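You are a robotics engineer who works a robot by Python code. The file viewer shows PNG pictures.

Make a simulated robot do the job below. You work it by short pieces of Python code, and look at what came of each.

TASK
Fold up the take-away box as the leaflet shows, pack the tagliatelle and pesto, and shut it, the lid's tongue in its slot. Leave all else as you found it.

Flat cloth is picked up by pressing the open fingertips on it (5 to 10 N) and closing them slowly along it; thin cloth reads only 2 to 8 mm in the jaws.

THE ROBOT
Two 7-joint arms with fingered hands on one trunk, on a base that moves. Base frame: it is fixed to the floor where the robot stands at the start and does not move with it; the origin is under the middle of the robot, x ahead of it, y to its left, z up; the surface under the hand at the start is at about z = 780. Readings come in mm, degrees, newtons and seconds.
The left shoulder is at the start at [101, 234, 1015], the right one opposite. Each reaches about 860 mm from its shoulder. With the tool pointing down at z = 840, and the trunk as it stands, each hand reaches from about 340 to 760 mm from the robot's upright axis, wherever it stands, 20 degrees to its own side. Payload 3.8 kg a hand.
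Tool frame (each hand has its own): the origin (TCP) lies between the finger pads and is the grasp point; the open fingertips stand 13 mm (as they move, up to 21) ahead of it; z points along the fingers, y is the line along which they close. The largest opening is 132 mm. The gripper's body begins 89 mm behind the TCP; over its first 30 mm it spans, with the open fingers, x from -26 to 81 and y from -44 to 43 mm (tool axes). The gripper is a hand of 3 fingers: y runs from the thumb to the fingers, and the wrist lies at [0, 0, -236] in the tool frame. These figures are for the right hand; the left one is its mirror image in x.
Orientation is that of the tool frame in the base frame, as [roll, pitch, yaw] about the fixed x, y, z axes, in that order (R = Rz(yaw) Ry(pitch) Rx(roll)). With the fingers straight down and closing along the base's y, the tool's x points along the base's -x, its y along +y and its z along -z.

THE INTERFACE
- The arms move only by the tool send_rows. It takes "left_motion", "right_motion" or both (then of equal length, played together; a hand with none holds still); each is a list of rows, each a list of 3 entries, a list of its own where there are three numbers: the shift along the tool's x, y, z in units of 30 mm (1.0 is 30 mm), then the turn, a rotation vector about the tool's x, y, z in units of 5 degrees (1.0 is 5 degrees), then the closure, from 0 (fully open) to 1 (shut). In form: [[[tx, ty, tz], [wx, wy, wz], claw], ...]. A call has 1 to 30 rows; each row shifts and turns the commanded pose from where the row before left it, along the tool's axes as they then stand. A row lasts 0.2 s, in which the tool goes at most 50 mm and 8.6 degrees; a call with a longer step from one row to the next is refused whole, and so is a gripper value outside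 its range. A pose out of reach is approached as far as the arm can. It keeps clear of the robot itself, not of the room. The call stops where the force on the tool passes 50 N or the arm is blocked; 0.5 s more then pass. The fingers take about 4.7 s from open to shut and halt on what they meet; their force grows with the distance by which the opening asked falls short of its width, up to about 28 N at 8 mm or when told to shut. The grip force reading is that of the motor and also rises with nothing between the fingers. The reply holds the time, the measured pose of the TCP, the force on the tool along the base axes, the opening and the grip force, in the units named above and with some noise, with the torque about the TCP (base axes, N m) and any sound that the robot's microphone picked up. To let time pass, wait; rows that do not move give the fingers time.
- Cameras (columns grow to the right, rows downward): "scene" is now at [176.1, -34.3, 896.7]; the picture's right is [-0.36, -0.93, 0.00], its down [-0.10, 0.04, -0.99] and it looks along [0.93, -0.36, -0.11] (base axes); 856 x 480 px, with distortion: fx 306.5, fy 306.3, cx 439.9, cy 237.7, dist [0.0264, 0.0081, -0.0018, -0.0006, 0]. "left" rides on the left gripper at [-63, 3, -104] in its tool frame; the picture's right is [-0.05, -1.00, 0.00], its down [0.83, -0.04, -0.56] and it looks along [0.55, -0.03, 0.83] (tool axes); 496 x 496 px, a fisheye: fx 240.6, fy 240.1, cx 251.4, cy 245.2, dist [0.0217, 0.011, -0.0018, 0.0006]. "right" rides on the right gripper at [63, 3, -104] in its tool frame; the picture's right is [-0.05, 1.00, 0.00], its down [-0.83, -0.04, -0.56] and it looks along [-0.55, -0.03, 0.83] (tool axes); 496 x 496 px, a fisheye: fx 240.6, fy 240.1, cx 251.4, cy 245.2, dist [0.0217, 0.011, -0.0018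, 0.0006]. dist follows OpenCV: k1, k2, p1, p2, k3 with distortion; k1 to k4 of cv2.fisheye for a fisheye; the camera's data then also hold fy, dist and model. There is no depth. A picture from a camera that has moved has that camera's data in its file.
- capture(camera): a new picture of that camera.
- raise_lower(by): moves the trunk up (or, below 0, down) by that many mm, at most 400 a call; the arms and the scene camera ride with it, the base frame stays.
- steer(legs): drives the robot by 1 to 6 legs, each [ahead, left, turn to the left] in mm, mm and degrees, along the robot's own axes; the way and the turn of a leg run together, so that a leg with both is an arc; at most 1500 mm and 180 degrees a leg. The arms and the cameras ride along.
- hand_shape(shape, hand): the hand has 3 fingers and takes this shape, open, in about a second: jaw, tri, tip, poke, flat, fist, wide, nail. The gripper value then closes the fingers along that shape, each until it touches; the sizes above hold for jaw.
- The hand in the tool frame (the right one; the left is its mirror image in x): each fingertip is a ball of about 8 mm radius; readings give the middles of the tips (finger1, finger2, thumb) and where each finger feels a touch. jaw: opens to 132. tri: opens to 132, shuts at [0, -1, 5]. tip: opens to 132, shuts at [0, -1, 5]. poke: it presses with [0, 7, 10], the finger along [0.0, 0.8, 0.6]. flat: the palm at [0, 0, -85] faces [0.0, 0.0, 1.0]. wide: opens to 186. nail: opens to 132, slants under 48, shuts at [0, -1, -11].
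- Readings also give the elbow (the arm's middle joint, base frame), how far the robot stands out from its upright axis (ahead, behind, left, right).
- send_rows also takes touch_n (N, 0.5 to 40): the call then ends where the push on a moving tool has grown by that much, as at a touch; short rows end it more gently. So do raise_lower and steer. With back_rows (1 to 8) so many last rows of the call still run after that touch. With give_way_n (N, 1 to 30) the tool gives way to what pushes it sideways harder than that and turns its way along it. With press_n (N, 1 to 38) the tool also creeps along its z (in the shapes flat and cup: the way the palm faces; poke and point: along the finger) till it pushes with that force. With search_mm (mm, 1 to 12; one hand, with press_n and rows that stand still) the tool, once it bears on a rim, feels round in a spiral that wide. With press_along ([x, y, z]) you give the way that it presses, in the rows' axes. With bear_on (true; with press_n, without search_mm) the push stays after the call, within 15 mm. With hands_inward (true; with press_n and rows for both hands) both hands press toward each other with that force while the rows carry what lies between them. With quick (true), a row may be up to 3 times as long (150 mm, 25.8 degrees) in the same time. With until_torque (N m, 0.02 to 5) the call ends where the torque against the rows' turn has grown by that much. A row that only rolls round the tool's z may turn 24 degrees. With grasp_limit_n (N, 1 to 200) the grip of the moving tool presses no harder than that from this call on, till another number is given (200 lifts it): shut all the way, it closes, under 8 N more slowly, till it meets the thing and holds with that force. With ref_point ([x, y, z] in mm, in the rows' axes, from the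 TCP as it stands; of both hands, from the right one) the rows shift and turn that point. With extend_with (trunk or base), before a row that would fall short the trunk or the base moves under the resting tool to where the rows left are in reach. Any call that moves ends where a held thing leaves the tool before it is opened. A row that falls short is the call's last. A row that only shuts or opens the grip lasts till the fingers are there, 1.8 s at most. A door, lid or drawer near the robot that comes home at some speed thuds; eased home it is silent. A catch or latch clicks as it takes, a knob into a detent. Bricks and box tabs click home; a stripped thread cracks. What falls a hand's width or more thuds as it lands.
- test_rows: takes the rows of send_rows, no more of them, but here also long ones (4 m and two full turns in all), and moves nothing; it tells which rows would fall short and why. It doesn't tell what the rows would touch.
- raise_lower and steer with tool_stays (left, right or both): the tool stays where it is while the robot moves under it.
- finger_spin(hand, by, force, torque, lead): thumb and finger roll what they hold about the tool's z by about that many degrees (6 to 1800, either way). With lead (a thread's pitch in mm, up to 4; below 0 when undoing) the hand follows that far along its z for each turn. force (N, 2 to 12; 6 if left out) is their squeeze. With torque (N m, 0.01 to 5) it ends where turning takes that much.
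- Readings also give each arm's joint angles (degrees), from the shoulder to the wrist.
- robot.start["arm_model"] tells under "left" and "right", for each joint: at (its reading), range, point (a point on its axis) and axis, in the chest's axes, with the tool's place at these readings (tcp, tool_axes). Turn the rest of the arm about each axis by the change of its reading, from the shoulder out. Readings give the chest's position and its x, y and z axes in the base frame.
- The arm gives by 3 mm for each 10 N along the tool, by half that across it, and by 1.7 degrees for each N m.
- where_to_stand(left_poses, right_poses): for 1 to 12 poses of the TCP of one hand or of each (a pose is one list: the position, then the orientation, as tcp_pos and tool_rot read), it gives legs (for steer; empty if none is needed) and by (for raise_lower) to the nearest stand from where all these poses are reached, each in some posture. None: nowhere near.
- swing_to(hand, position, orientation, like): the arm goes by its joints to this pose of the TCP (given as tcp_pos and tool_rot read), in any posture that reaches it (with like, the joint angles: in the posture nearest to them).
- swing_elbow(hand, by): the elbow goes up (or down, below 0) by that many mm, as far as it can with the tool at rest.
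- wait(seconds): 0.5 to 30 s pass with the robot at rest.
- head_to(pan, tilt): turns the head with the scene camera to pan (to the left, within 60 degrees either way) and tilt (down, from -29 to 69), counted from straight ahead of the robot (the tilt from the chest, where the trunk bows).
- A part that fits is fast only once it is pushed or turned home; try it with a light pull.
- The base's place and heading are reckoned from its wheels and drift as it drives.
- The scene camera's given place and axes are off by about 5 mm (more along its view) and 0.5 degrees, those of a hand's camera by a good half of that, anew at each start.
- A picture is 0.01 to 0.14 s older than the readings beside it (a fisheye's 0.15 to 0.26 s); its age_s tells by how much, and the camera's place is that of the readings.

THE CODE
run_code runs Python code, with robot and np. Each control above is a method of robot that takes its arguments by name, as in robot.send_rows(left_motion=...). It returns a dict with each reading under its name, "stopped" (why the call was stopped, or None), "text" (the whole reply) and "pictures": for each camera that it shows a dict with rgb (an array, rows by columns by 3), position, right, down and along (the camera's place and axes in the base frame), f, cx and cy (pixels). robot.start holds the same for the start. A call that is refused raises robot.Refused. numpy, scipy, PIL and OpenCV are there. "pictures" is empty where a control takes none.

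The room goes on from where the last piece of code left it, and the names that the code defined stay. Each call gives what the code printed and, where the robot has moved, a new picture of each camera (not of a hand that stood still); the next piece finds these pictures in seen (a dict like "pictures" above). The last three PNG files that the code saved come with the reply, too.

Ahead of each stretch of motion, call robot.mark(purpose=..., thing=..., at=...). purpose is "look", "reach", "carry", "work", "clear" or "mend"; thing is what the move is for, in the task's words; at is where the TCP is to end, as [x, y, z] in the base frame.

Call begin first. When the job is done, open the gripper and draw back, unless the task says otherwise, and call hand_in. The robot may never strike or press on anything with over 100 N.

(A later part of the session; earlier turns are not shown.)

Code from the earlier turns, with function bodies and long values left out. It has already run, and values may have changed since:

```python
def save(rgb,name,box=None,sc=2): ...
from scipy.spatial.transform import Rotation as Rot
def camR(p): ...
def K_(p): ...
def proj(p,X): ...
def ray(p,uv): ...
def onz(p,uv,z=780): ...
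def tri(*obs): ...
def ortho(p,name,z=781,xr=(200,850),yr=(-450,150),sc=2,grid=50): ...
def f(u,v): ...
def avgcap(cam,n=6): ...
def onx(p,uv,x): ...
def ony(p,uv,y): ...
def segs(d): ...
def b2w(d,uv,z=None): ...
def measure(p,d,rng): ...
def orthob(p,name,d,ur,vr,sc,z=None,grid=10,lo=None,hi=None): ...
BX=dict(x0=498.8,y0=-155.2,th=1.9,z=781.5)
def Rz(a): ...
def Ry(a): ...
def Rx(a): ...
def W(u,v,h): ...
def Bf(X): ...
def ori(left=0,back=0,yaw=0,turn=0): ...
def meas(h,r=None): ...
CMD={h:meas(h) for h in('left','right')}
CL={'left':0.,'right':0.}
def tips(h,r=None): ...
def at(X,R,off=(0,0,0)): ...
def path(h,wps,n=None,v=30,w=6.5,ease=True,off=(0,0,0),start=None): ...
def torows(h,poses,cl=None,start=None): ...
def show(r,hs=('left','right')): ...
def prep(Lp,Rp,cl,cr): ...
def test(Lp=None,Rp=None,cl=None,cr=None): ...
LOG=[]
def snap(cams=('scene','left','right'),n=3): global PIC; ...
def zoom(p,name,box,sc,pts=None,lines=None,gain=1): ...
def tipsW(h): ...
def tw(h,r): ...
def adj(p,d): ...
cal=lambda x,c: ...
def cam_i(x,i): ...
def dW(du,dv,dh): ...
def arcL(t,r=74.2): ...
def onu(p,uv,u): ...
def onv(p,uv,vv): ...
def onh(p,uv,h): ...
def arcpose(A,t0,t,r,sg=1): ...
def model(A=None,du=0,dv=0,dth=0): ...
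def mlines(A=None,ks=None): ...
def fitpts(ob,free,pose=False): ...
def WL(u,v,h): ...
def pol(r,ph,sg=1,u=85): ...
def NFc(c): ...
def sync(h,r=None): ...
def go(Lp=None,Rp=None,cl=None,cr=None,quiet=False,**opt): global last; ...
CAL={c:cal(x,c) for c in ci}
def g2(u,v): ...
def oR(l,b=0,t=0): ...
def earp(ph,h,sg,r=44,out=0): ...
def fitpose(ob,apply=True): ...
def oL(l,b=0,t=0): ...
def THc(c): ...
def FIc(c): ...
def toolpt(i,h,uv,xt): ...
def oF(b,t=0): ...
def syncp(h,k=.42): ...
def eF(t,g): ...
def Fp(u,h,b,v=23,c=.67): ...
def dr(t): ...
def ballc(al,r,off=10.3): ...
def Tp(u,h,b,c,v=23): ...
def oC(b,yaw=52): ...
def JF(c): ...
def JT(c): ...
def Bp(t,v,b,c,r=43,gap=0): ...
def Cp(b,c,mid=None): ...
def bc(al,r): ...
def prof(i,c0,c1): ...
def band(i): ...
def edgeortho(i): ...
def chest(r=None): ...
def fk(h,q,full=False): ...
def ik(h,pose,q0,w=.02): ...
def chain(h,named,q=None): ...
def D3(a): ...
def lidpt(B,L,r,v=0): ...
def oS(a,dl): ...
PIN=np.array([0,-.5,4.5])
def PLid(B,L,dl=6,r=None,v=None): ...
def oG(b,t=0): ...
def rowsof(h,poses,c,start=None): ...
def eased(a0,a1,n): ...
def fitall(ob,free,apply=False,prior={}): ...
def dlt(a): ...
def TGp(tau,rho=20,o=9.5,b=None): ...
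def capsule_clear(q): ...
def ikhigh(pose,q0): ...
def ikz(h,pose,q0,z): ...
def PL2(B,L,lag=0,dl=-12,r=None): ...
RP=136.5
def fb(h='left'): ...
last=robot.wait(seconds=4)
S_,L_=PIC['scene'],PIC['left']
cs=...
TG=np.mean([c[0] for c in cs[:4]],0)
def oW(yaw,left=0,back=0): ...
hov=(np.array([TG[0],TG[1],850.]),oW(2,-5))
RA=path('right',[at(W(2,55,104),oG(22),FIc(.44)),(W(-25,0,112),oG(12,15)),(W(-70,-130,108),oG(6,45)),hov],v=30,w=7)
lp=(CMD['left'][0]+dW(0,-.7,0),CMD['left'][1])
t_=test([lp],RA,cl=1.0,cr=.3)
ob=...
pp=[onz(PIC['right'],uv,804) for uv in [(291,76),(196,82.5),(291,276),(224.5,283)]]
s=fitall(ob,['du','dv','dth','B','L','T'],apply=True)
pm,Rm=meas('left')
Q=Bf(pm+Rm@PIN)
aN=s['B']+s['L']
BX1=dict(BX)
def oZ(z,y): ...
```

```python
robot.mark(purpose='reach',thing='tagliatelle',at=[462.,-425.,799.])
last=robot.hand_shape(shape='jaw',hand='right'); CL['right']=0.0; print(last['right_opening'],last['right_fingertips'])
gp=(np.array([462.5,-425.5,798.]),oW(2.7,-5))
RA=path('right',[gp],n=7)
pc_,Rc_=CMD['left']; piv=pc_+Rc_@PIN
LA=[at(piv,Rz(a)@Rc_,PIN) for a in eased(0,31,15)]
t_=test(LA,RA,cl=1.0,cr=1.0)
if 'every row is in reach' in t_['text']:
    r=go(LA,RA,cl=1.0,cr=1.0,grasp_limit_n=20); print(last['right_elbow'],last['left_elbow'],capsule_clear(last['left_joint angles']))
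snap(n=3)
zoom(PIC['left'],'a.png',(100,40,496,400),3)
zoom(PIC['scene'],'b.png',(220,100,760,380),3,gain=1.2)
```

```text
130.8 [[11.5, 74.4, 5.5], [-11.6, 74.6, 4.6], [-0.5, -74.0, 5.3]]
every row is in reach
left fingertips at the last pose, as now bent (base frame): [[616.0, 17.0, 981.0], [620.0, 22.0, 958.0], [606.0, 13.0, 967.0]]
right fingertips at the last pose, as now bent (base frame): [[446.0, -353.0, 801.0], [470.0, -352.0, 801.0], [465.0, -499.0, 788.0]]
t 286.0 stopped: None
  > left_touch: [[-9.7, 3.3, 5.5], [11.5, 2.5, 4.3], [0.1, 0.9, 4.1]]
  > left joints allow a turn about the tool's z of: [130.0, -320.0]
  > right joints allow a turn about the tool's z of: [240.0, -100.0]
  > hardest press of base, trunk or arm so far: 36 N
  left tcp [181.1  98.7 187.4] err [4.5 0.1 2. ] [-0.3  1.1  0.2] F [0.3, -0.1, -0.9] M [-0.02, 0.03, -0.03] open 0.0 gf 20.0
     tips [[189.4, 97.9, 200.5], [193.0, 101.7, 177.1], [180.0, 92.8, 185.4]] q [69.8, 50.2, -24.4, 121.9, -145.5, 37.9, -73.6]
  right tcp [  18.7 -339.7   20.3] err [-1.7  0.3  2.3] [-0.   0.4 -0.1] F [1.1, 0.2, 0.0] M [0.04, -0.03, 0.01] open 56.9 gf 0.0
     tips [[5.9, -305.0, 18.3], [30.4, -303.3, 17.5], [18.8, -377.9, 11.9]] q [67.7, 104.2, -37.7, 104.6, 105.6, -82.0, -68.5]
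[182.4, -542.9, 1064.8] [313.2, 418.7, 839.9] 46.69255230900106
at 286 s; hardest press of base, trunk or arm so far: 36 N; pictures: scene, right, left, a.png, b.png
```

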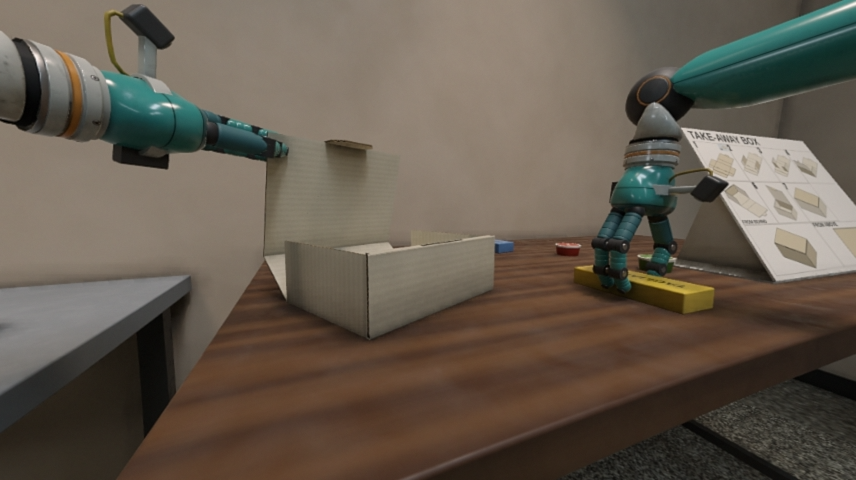

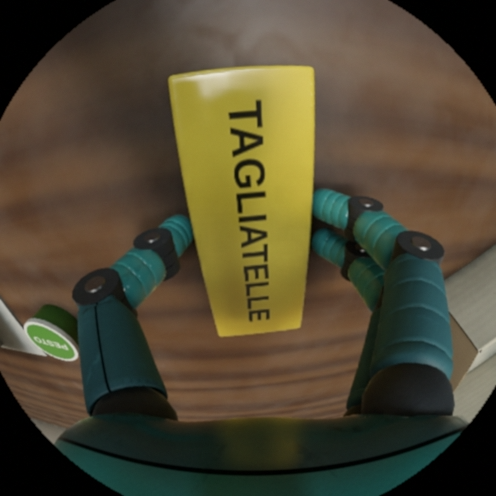

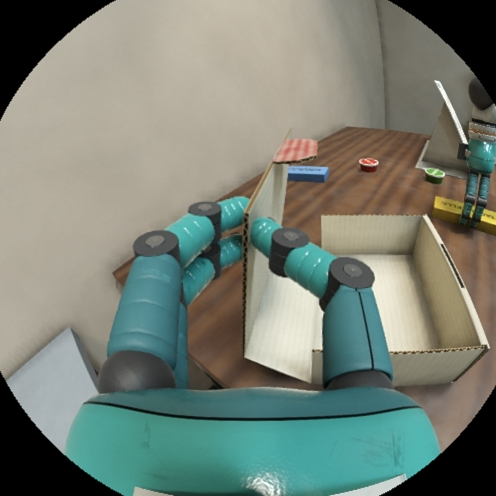

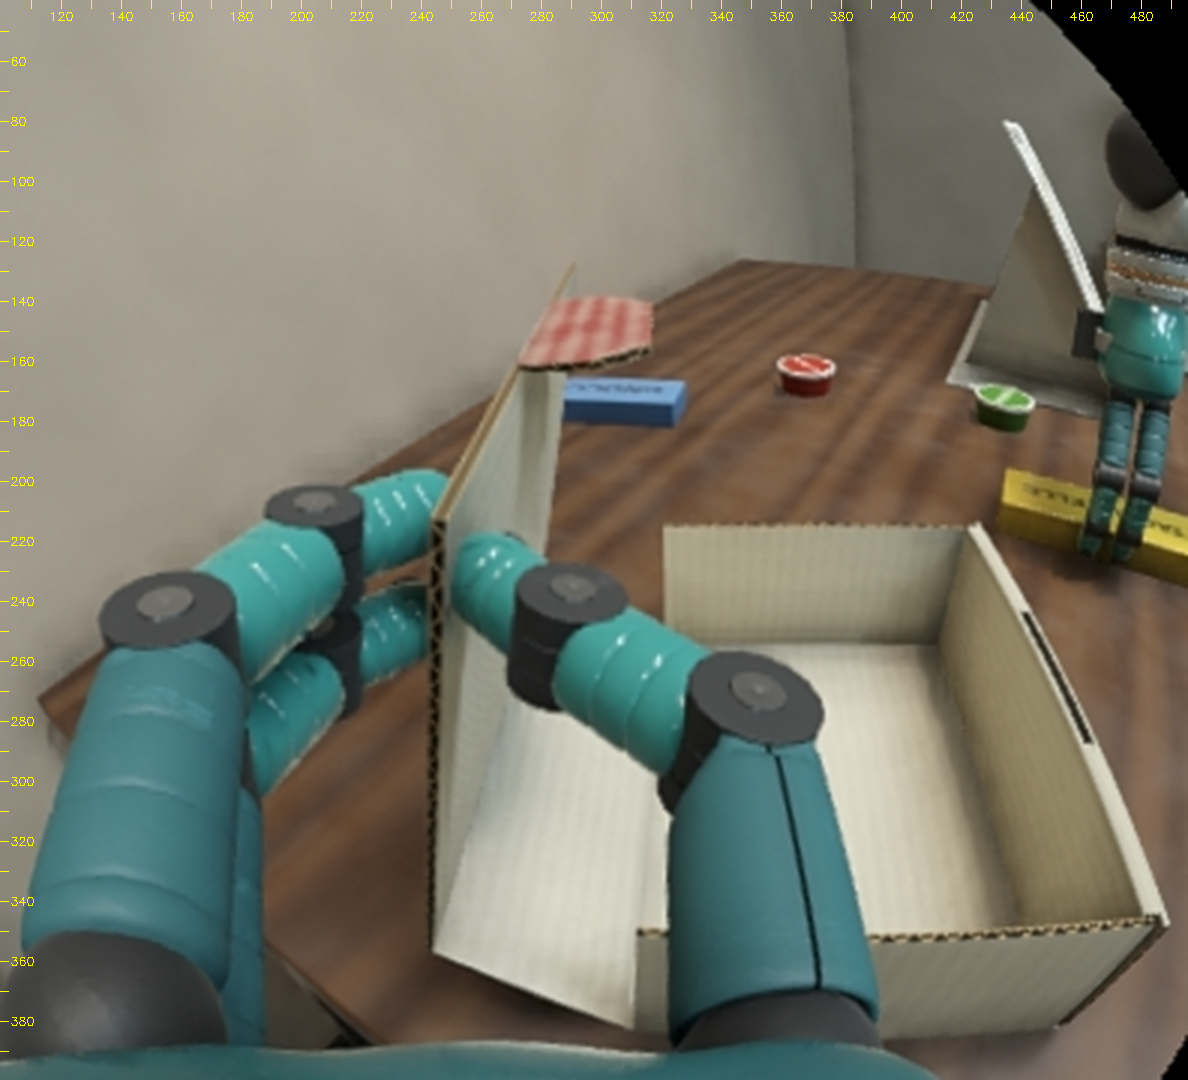

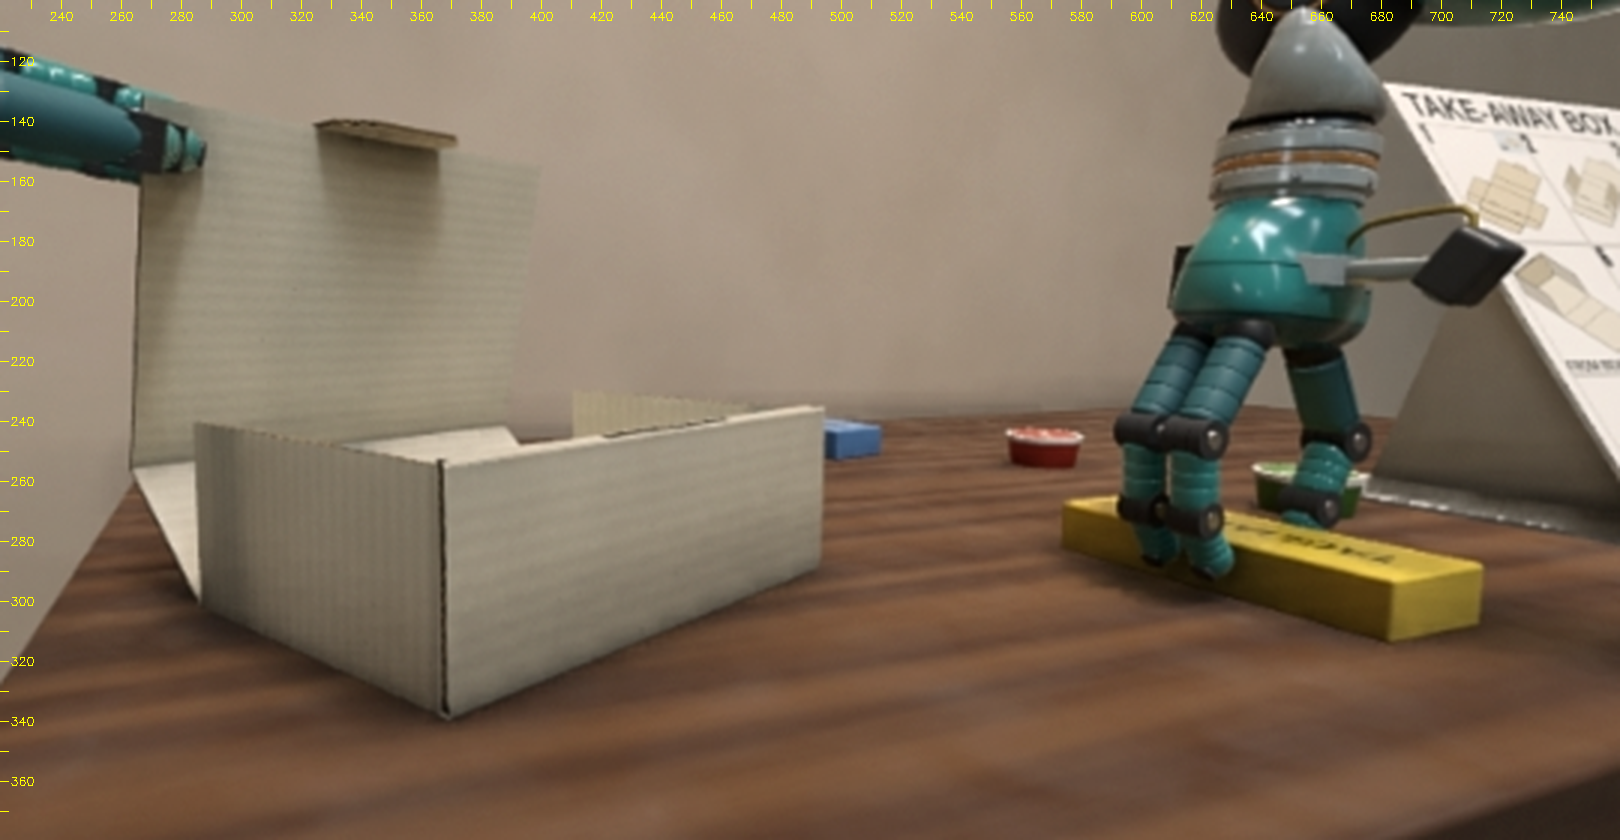

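```python
ob=[('scene',(0,108.4,.5),(369,338.5)),('scene',(0.5,108.4,76.8),(368,253.5)),('scene',(-.5,-108.4,.8),(493,289)),('scene',(.5,-108.4,76.8),(494.5,236)),
('scene',(160,105.5,76.5),(284.5,240)),('scene',(160,-105,76.5),(410.5,230)),('scene',(160,107.5,2),(286,300.5)),('scene',('H',0,106.8),(263.5,256)),('scene',('E',0,-106.8),(399,155)),('scene',('E',0,34),(325,141)),
('left',('H',0,106.8),(244,357)),('left',('E',0,106.8),(246,213)),('left',('E',0,-106.8),(290.5,127)),('left',(0,108.4,1),(452,382)),('left',(0.5,108.4,76.8),(488,346)),('left',(0.5,-108.4,76.8),(426,214)),('left',(160,-105.5,76.5),(320.5,215)),('left',(160,105.5,76.5),(312,350)),('left',('T',0,22),(316,156)),('left',('E',0,34),(273.5,162))]
s=fitall(ob,['du','dv','dth','B','L','T'],apply=True)
print(W(81,0,0),model()['tg'].round(0))
X,e=tri((PIC['scene'],(656,257.5)),(PIC['left'],(434.5,172.5)),(PIC['right'],(51,341)));print('pesto',X,e)
robot.mark(purpose='carry',thing='tagliatelle',at=W(108,0,22).round(1).tolist())
r=go(None,[CMD['right']]*3,cr=1.0,quiet=True); print(r['right_opening'],r['right_gripper_force'],r['right_touch'])
gp=CMD['right']
hov=(W(88,0,112),oG(5))
RA=path('right',[(gp[0]+[0,0,45],gp[1]),(np.array([478,-375,888.]),oW(-10,-5)),(np.array([530,-240,902.]),oW(-40,-5)),hov],v=28,w=6)
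t_=test(None,RA,cr=1.0)
if 'every row is in reach' in t_['text'] and r['right_gripper_force']>12:
    r=go(None,RA+[hov]*2,cr=1.0); print(last['right_elbow'],last['left_elbow'])
snap(n=3)
zoom(PIC['left'],'a.png',(200,40,496,400),3,lines=mlines(ks=['L','B','lid','tg','F1']))
zoom(PIC['scene'],'b.png',(220,60,620,360),3.5,gain=1.2,lines=mlines(ks=['F','L','R','B','lid','tg']))
```

```text
{'du': 58.3, 'dv': -78.2, 'dth': 27.8, 'B': 38.6, 'L': 64.0, 'T': 79.0} [ 0.2  0.7 -0.7  1.2 -0.4 -0.9 -1.2 -0.6  1.5 -0.2  0.5 -0.9  1.3  0.1  0.4 -0.3  0.5 -0.8 -0.6  0.1  0.8  0.1  0.6 -0.2  0.6  0.6  0.5  0.2 -0.2  1.7 -1.7 -0.  -0.1  0.2  0.2  0.  -0.3  0.  -1.
  0.7]
{'x0': 492.519007152882, 'y0': -162.71817455662242, 'th': 29.502830492943417, 'z': 782.4}
[ 563.02 -122.83  780.  ] [[189.  35. 205.]
 [158.  26. 205.]
 [158. -26. 205.]
 [189. -35. 205.]]
pesto [ 558.5 -606.8  802.7] [0.7, 1.9, 2.0]
50.5 19.8 [[11.7, 27.9, 4.6], [-11.1, 27.0, 4.5], [-0.1, -29.3, 4.5]]
every row is in reach
right fingertips at the last pose, as now bent (base frame): [[591.0, -94.0, 890.0], [603.0, -115.0, 890.0], [539.0, -137.0, 886.0]]
t 290.8 stopped: None
  > left_mean force: [0.03, 0.15, -0.12]
  > left_touch: [[-10.5, 2.0, 5.3], [12.7, 2.5, 4.9], [-0.2, 0.8, 3.7]]
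  > right_mean force: [-0.17, 0.14, -1.49]
  > right_touch: [[10.9, 26.8, 5.5], [-12.7, 26.7, 5.7], [-0.1, -28.4, 3.7]]
  > right joints allow a turn about the tool's z of: [140.0, -200.0]
  > hardest press of base, trunk or arm so far: 36 N
  left tcp [191.   99.  187.4] err [ 4.  -2.3  2. ] [-0.3  1.   0.2] F [-0.4, 0.1, -0.1] M [0.0, -0.01, -0.04] open 0.0 gf 20.4
     tips [[196.4, 93.3, 199.9], [202.4, 97.5, 177.6], [186.4, 95.1, 185.0]] q [69.4, 50.0, -24.6, 121.8, -145.7, 37.6, -73.8]
  right tcp [ 86.6  -0.8 111.6] err [-1.4 -0.8 -0.4] [-0.4  0.  -0. ] F [-0.7, 0.4, -1.3] M [0.0, 0.02, -0.01] open 50.5 gf 20.2
     tips [[119.5, 11.0, 109.3], [118.6, -12.6, 109.1], [52.3, -1.0, 105.3]] q [114.9, 55.3, -56.2, 91.3, 90.3, -103.3, 32.5]
[394.5, -370.0, 1035.3] [313.2, 418.2, 839.3]
at 291 s; hardest press of base, trunk or arm so far: 36 N; pictures: scene, right, a.png, b.png
```

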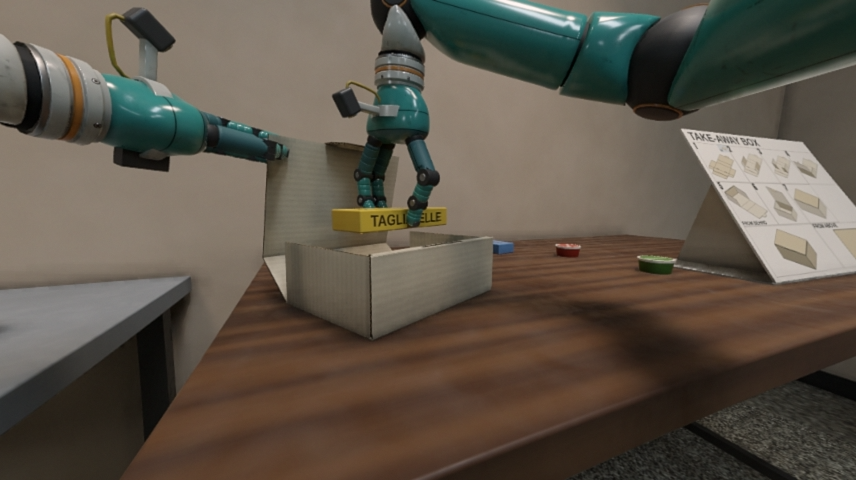

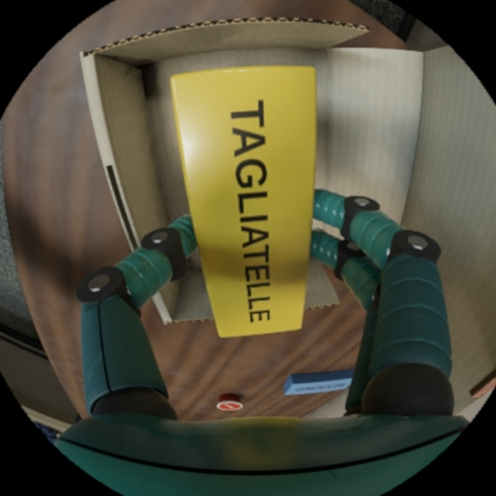

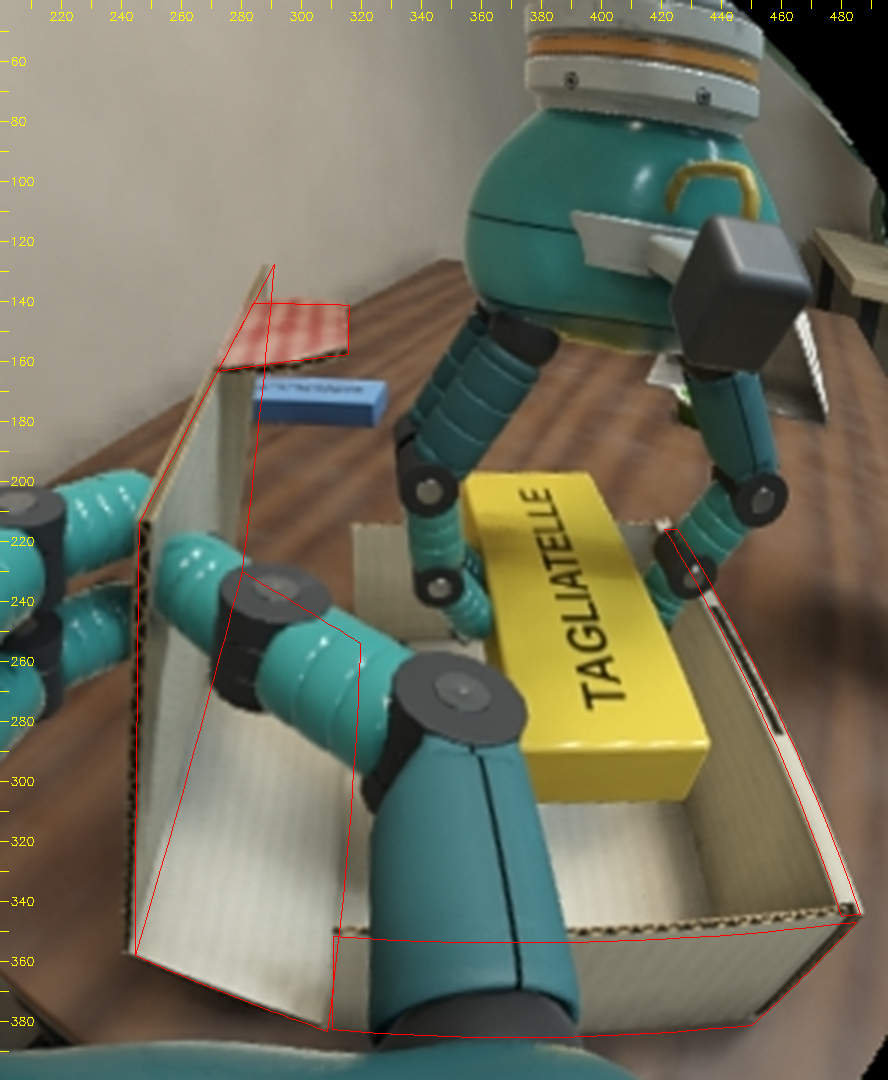

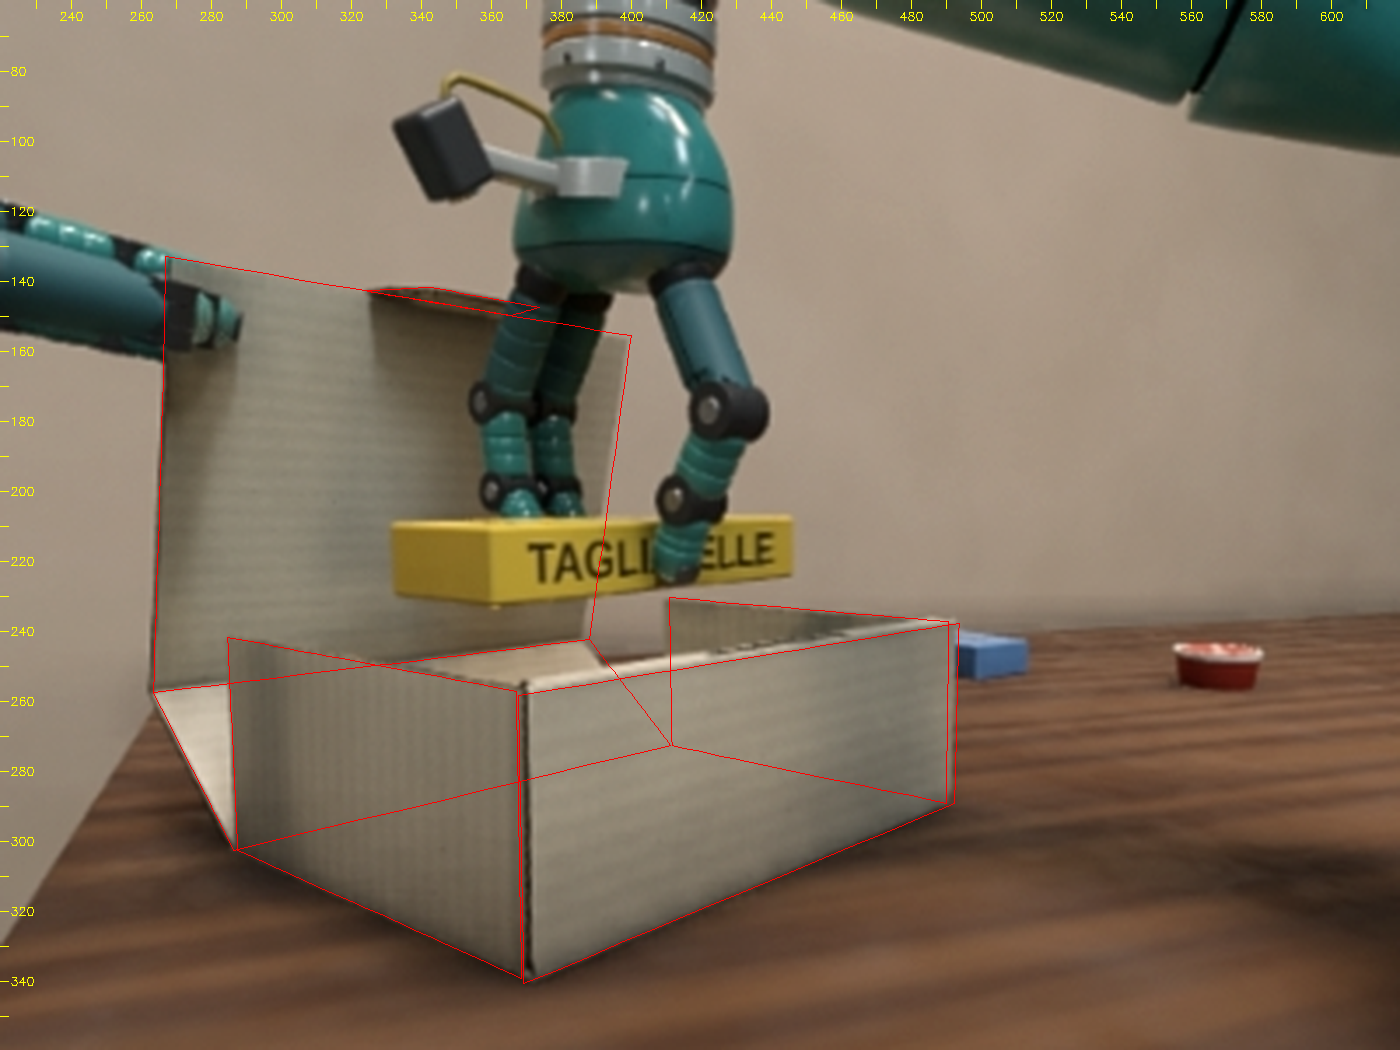

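```python
put=(W(111,1,22.5),oG(5,.6))
RA=path('right',[(W(100,0,75),oG(5,.3)),(W(109,1,40),oG(5,.6)),(W(111,1,28),oG(5,.6))],n=7)+[(W(111,1,24.5),oG(5,.6)),put]
r=go(None,RA+[put],cr=1.0)
snap(n=2)
zoom(PIC['right'],'a.png',(0,0,496,420),2,lines=mlines(ks=['floor','F1']))
# leaflet stand, from stored pictures
La_=adj(LOG[-3][1]['left'],CAL['left']); Sa_=adj(LOG[-2][1]['scene'],CAL['scene']); Ra_=adj(LOG[-3][1]['right'],CAL['right']); Rb_=adj(LOG[-4][1]['right'],CAL['right']); Lb_=adj(LOG[-5][1]['left'],CAL['left'])
print('top corner',tri((La_,(436,80)),(Sa_,(681,128.5)),(Lb_,(306,82))))
print('bottom corner',tri((Sa_,(773,282)),(Lb_,(357,158))),onz(Sa_,(773,282),780))
print('base far corner',tri((La_,(415,166.5)),(Lb_,(303,161.5)),(Rb_,(65,324))))
zoom(Ra_,'b.png',(0,280,120,380),8,pts=[(558.5+29*np.cos(a),-606.8+29*np.sin(a),803) for a in np.arange(0,6.2,.5)])
zoom(Sa_,'c.png',(620,120,856,300),5,pts=[(558.5+29*np.cos(a),-606.8+29*np.sin(a),803) for a in np.arange(0,6.2,.5)])
```

```text
t 293.0 stopped: None
  > left_touch: [[-11.3, 1.7, 4.2], [12.2, 2.6, 3.8], [0.0, -0.4, 3.7]]
  > right_touch: [[11.2, 27.4, 5.0], [-11.7, 27.5, 4.5], [0.4, -28.9, 3.5]]
  > right joints allow a turn about the tool's z of: [140.0, -200.0]
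  > hardest press of base, trunk or arm so far: 36 N
  left tcp [191.1  99.  187.4] err [ 4.1 -2.3  2. ] [-0.4  1.1  0.1] F [0.6, 0.4, -1.6] M [0.01, 0.02, -0.02] open 0.0 gf 19.7
     tips [[196.5, 93.4, 199.9], [202.5, 97.5, 177.5], [186.6, 95.1, 185.0]] q [69.8, 50.2, -24.5, 121.9, -145.5, 38.0, -73.7]
  right tcp [110.5   1.4  23. ] err [-0.5  0.4  0.5] [-0. -0. -0.] F [0.8, 0.9, -1.4] M [0.01, 0.01, 0.04] open 50.5 gf 19.4
     tips [[143.3, 13.6, 20.8], [142.6, -10.0, 20.6], [76.2, 0.9, 16.6]] q [108.9, 51.8, -61.2, 88.6, 84.0, -94.4, 30.1]
top corner (array([ 580.7, -676.1, 1046.5]), [2.9, 2.9, 2.4])
bottom corner (array([ 437.8, -687.2,  784.2]), [1.8, 1.8]) [ 443.63 -700.01  780.  ]
base far corner (array([ 623.1, -671.4,  785.9]), [2.9, 1.5, 4.2])
at 293 s; hardest press of base, trunk or arm so far: 36 N; pictures: scene, right, a.png, b.png, c.png
```

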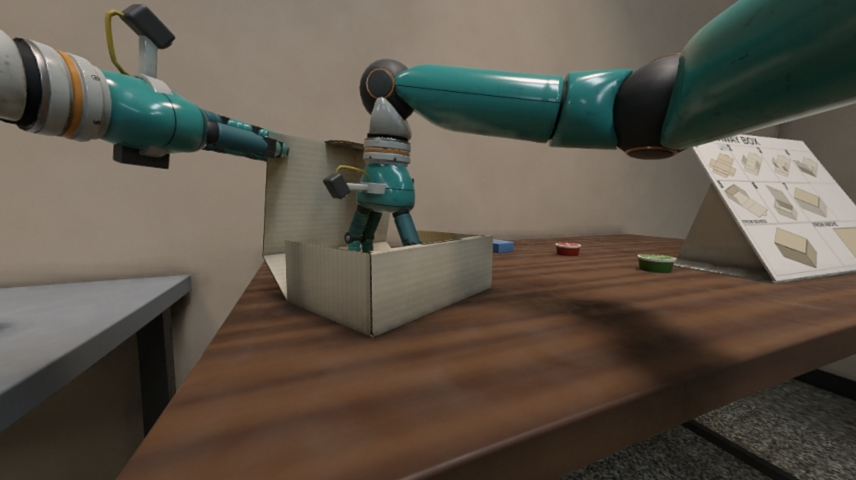

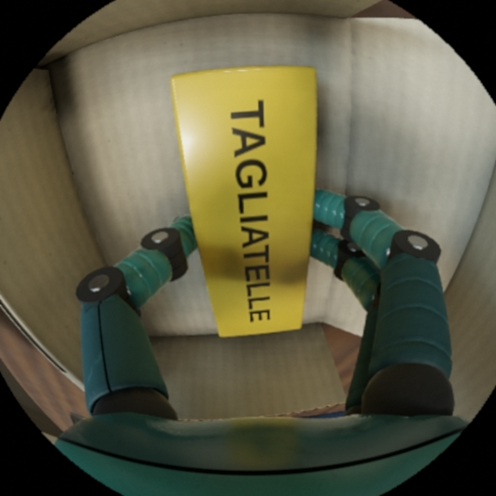

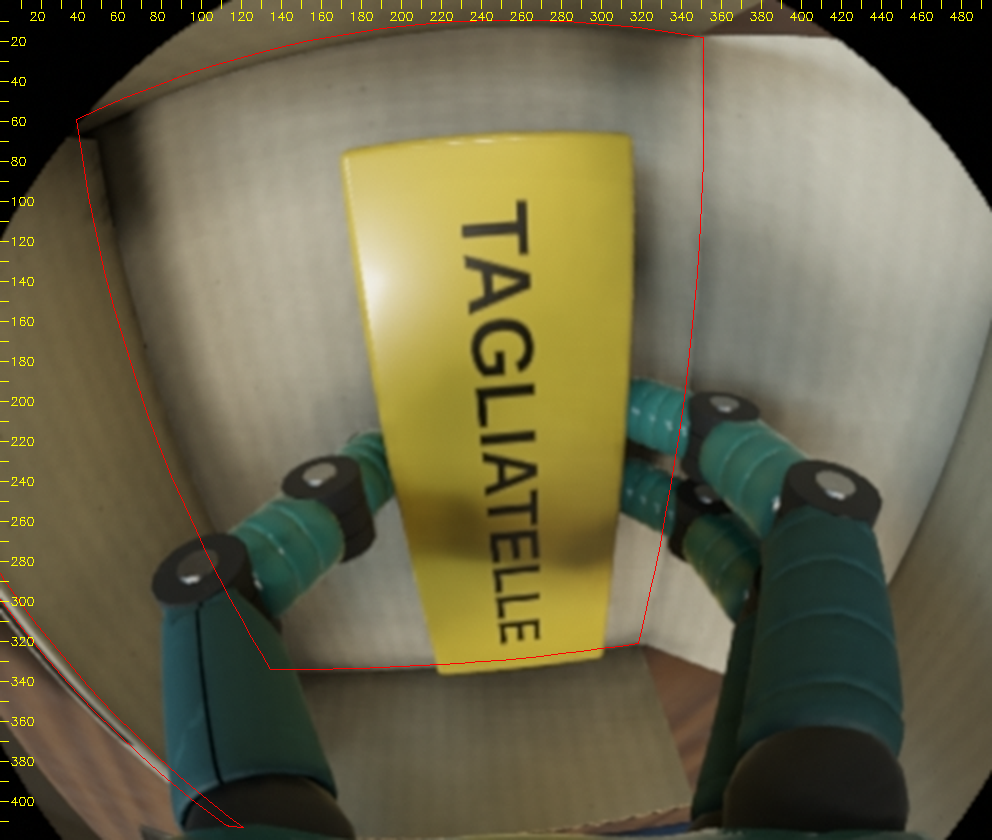

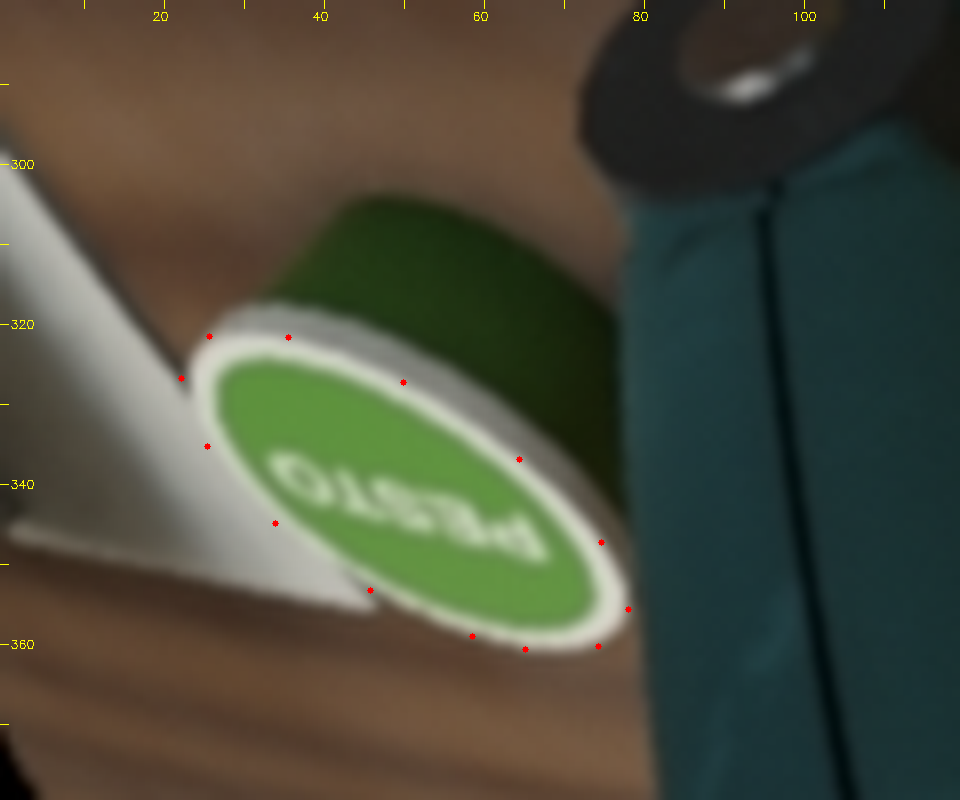

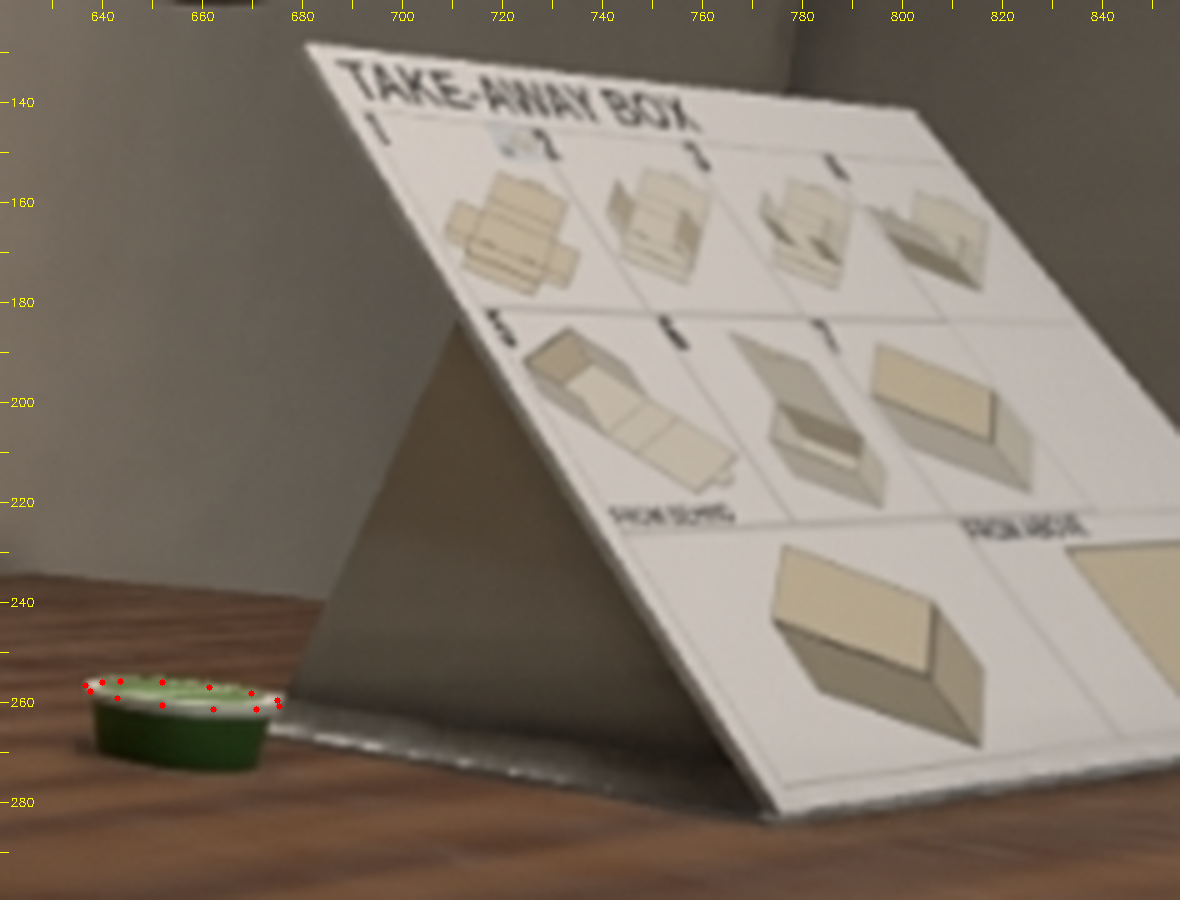

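```python
put=(W(111,1,20.3),oG(5,.6))
r=go(None,[(W(111,1,21.2),oG(5,.6)),put],cr=1.0,quiet=True); print(r['right_force'])
robot.mark(purpose='clear',thing='tagliatelle',at=W(88,-5,108).round(1).tolist())
r=go(None,[put]*2,cr=.47,quiet=True); print(r['right_opening'],r['right_touch'])
PE=np.array([558.5,-606,795.]); TIPC=np.array([0,0,4.5])
def oP(l,b): return ori(left=l,back=b,yaw=-90,turn=-BX['th'])
hov=at(PE+[0,8,48],oP(14,3),TIPC)
RA=path('right',[(W(109,1,50),oG(5,.6)),(W(90,-5,105),oG(5)),(W(55,-90,120),oG(5,-8)),(np.array([560,-400,885.]),oP(8,4)),hov],v=33,w=6)
t_=test(None,RA,cr=.4)
q=np.array(last['right_joint angles'])
if 'every row is in reach' in t_['text'] and r['right_opening']>62:
    robot.mark(purpose='reach',thing='pesto',at=[558.5,-605.,799.5])
    r=go(None,RA,cr=[.47]*7+[.38]); print(last['right_elbow'],last['left_elbow'],np.round(fk('right',last['right_joint angles'],True)[2][3:]).tolist())
snap(n=3)
ring=[(PE[0]+28.5*np.cos(a),PE[1]+28.5*np.sin(a),803) for a in np.arange(0,6.2,.5)]
zoom(PIC['left'],'a.png',(200,40,496,400),3,lines=mlines(ks=['L','B','lid','tg','F1']))
zoom(PIC['right'],'b.png',(130,100,400,300),4,pts=ring)
```

```text
[1.5, -1.5, 1.4]
Traceback (most recent call last):
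  File "code110", line 4, in <module>
    r=go(None,[put]*2,cr=.47,quiet=True); print(r['right_opening'],r['right_touch'])
                                                                   ~^^^^^^^^^^^^^^^
KeyError: 'right_touch'
at 295 s; hardest press of base, trunk or arm so far: 36 N; pictures: scene, right
```

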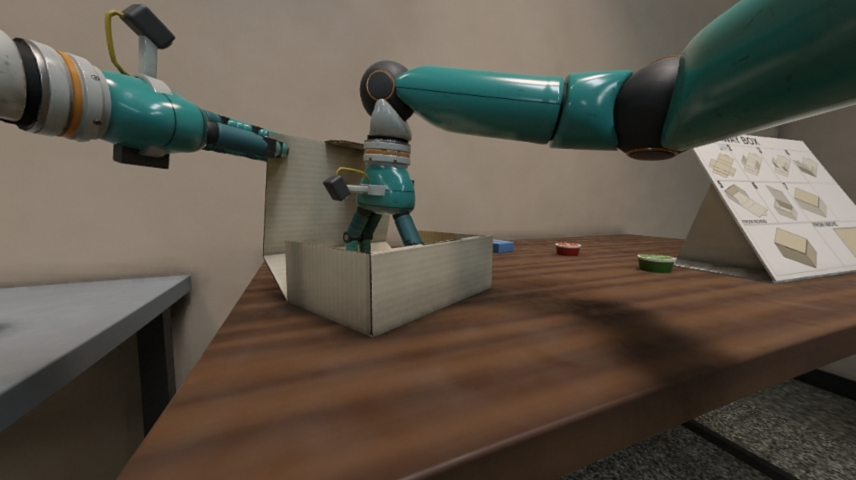

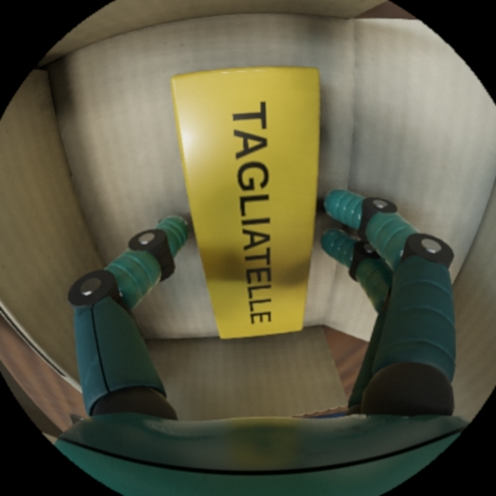

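```python
print(last['right_opening'])
PE=np.array([558.5,-606,795.]); TIPC=np.array([0,0,4.5])
def oP(l,b): return ori(left=l,back=b,yaw=-90,turn=-BX['th'])
hov=at(PE+[0,8,48],oP(14,3),TIPC)
RA=path('right',[(W(109,1,50),oG(5,.6)),(W(90,-5,105),oG(5)),(W(55,-90,120),oG(5,-8)),(np.array([560,-400,885.]),oP(8,4)),hov],v=33,w=6)
t_=test(None,RA,cr=.4)
chain('right',[('m',RA[len(RA)//2]),('m2',RA[-6]),('hov',hov),('g',at(PE,oP(12,3),TIPC))])
if 'every row is in reach' in t_['text'] and last['right_opening']>62:
    robot.mark(purpose='reach',thing='pesto',at=[558.5,-605.,799.5])
    r=go(None,RA,cr=[.47]*7+[.38]); print(last['right_elbow'],last['left_elbow'],np.round(fk('right',last['right_joint angles'],True)[2][3:]).tolist())
snap(n=3)
ring=[(PE[0]+28.5*np.cos(a),PE[1]+28.5*np.sin(a),803) for a in np.arange(0,6.2,.5)]
zoom(PIC['left'],'a.png',(200,40,496,400),3,lines=mlines(ks=['L','B','lid','tg','F1']))
zoom(PIC['right'],'b.png',(130,100,400,300),4,pts=ring)
```

```text
68.7
every row is in reach
right fingertips at the last pose, as now bent (base frame): [[600.0, -587.0, 843.0], [600.0, -611.0, 849.0], [513.0, -599.0, 843.0]]
   m err 0.0 0.0 [ 114.   82.  -65.   93.   94. -100.   31.] tcp [ 568. -332.  893.] elb [ 306. -478. 1069.] wr [ 549. -315. 1128.]
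   m2 err 0.0 0.0 [112.  92. -70.  87.  90. -96.  23.] tcp [ 559. -458.  877.] elb [ 261. -508. 1075.] wr [ 544. -418. 1109.]
   hov err 0.0 0.0 [108.  94. -75.  69.  87. -88.   2.] tcp [ 558. -597.  847.] elb [ 248. -517. 1067.] wr [ 546. -540. 1076.]
   g err 0.0 0.0 [102.  93. -76.  67.  90. -81.   0.] tcp [ 558. -605.  799.] elb [ 250. -518. 1053.] wr [ 546. -556. 1030.]
t 299.3 stopped: None
  > left_touch: [[-11.0, 3.3, 3.9], [12.6, 3.7, 4.3], [-0.8, -0.5, 4.2]]
  > right joints allow a turn about the tool's z of: [170.0, -170.0]
  > hardest press of base, trunk or arm so far: 36 N
  left tcp [190.8  99.1 187.5] err [ 3.8 -2.2  2.1] [-0.4  1.1  0.2] F [-0.1, 0.4, 0.0] M [-0.02, -0.01, -0.04] open 0.0 gf 20.3
     tips [[196.2, 93.4, 200.0], [202.2, 97.6, 177.6], [186.3, 95.2, 185.1]] q [69.9, 50.2, -24.4, 122.0, -145.5, 38.1, -73.6]
  right tcp [-157.5 -410.2   68.8] err [-0.9  0.   1.4] [ 0.1  0.4 -0.3] F [0.3, -0.7, 1.1] M [0.01, 0.02, -0.01] open 80.4 gf 0.0
     tips [[-110.1, -425.3, 63.3], [-122.1, -445.0, 69.0], [-200.4, -387.0, 62.8]] q [96.5, 92.4, -57.9, 68.8, 82.0, -93.0, 1.5]
[250.6, -518.4, 1046.6] [312.8, 416.9, 840.2] [[250.0, -520.0, 1048.0], [345.0, -546.0, 1060.0], [547.0, -539.0, 1079.0], [549.0, -553.0, 1025.0]]
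at 299 s; hardest press of base, trunk or arm so far: 36 N; pictures: scene, right, a.png, b.png
```

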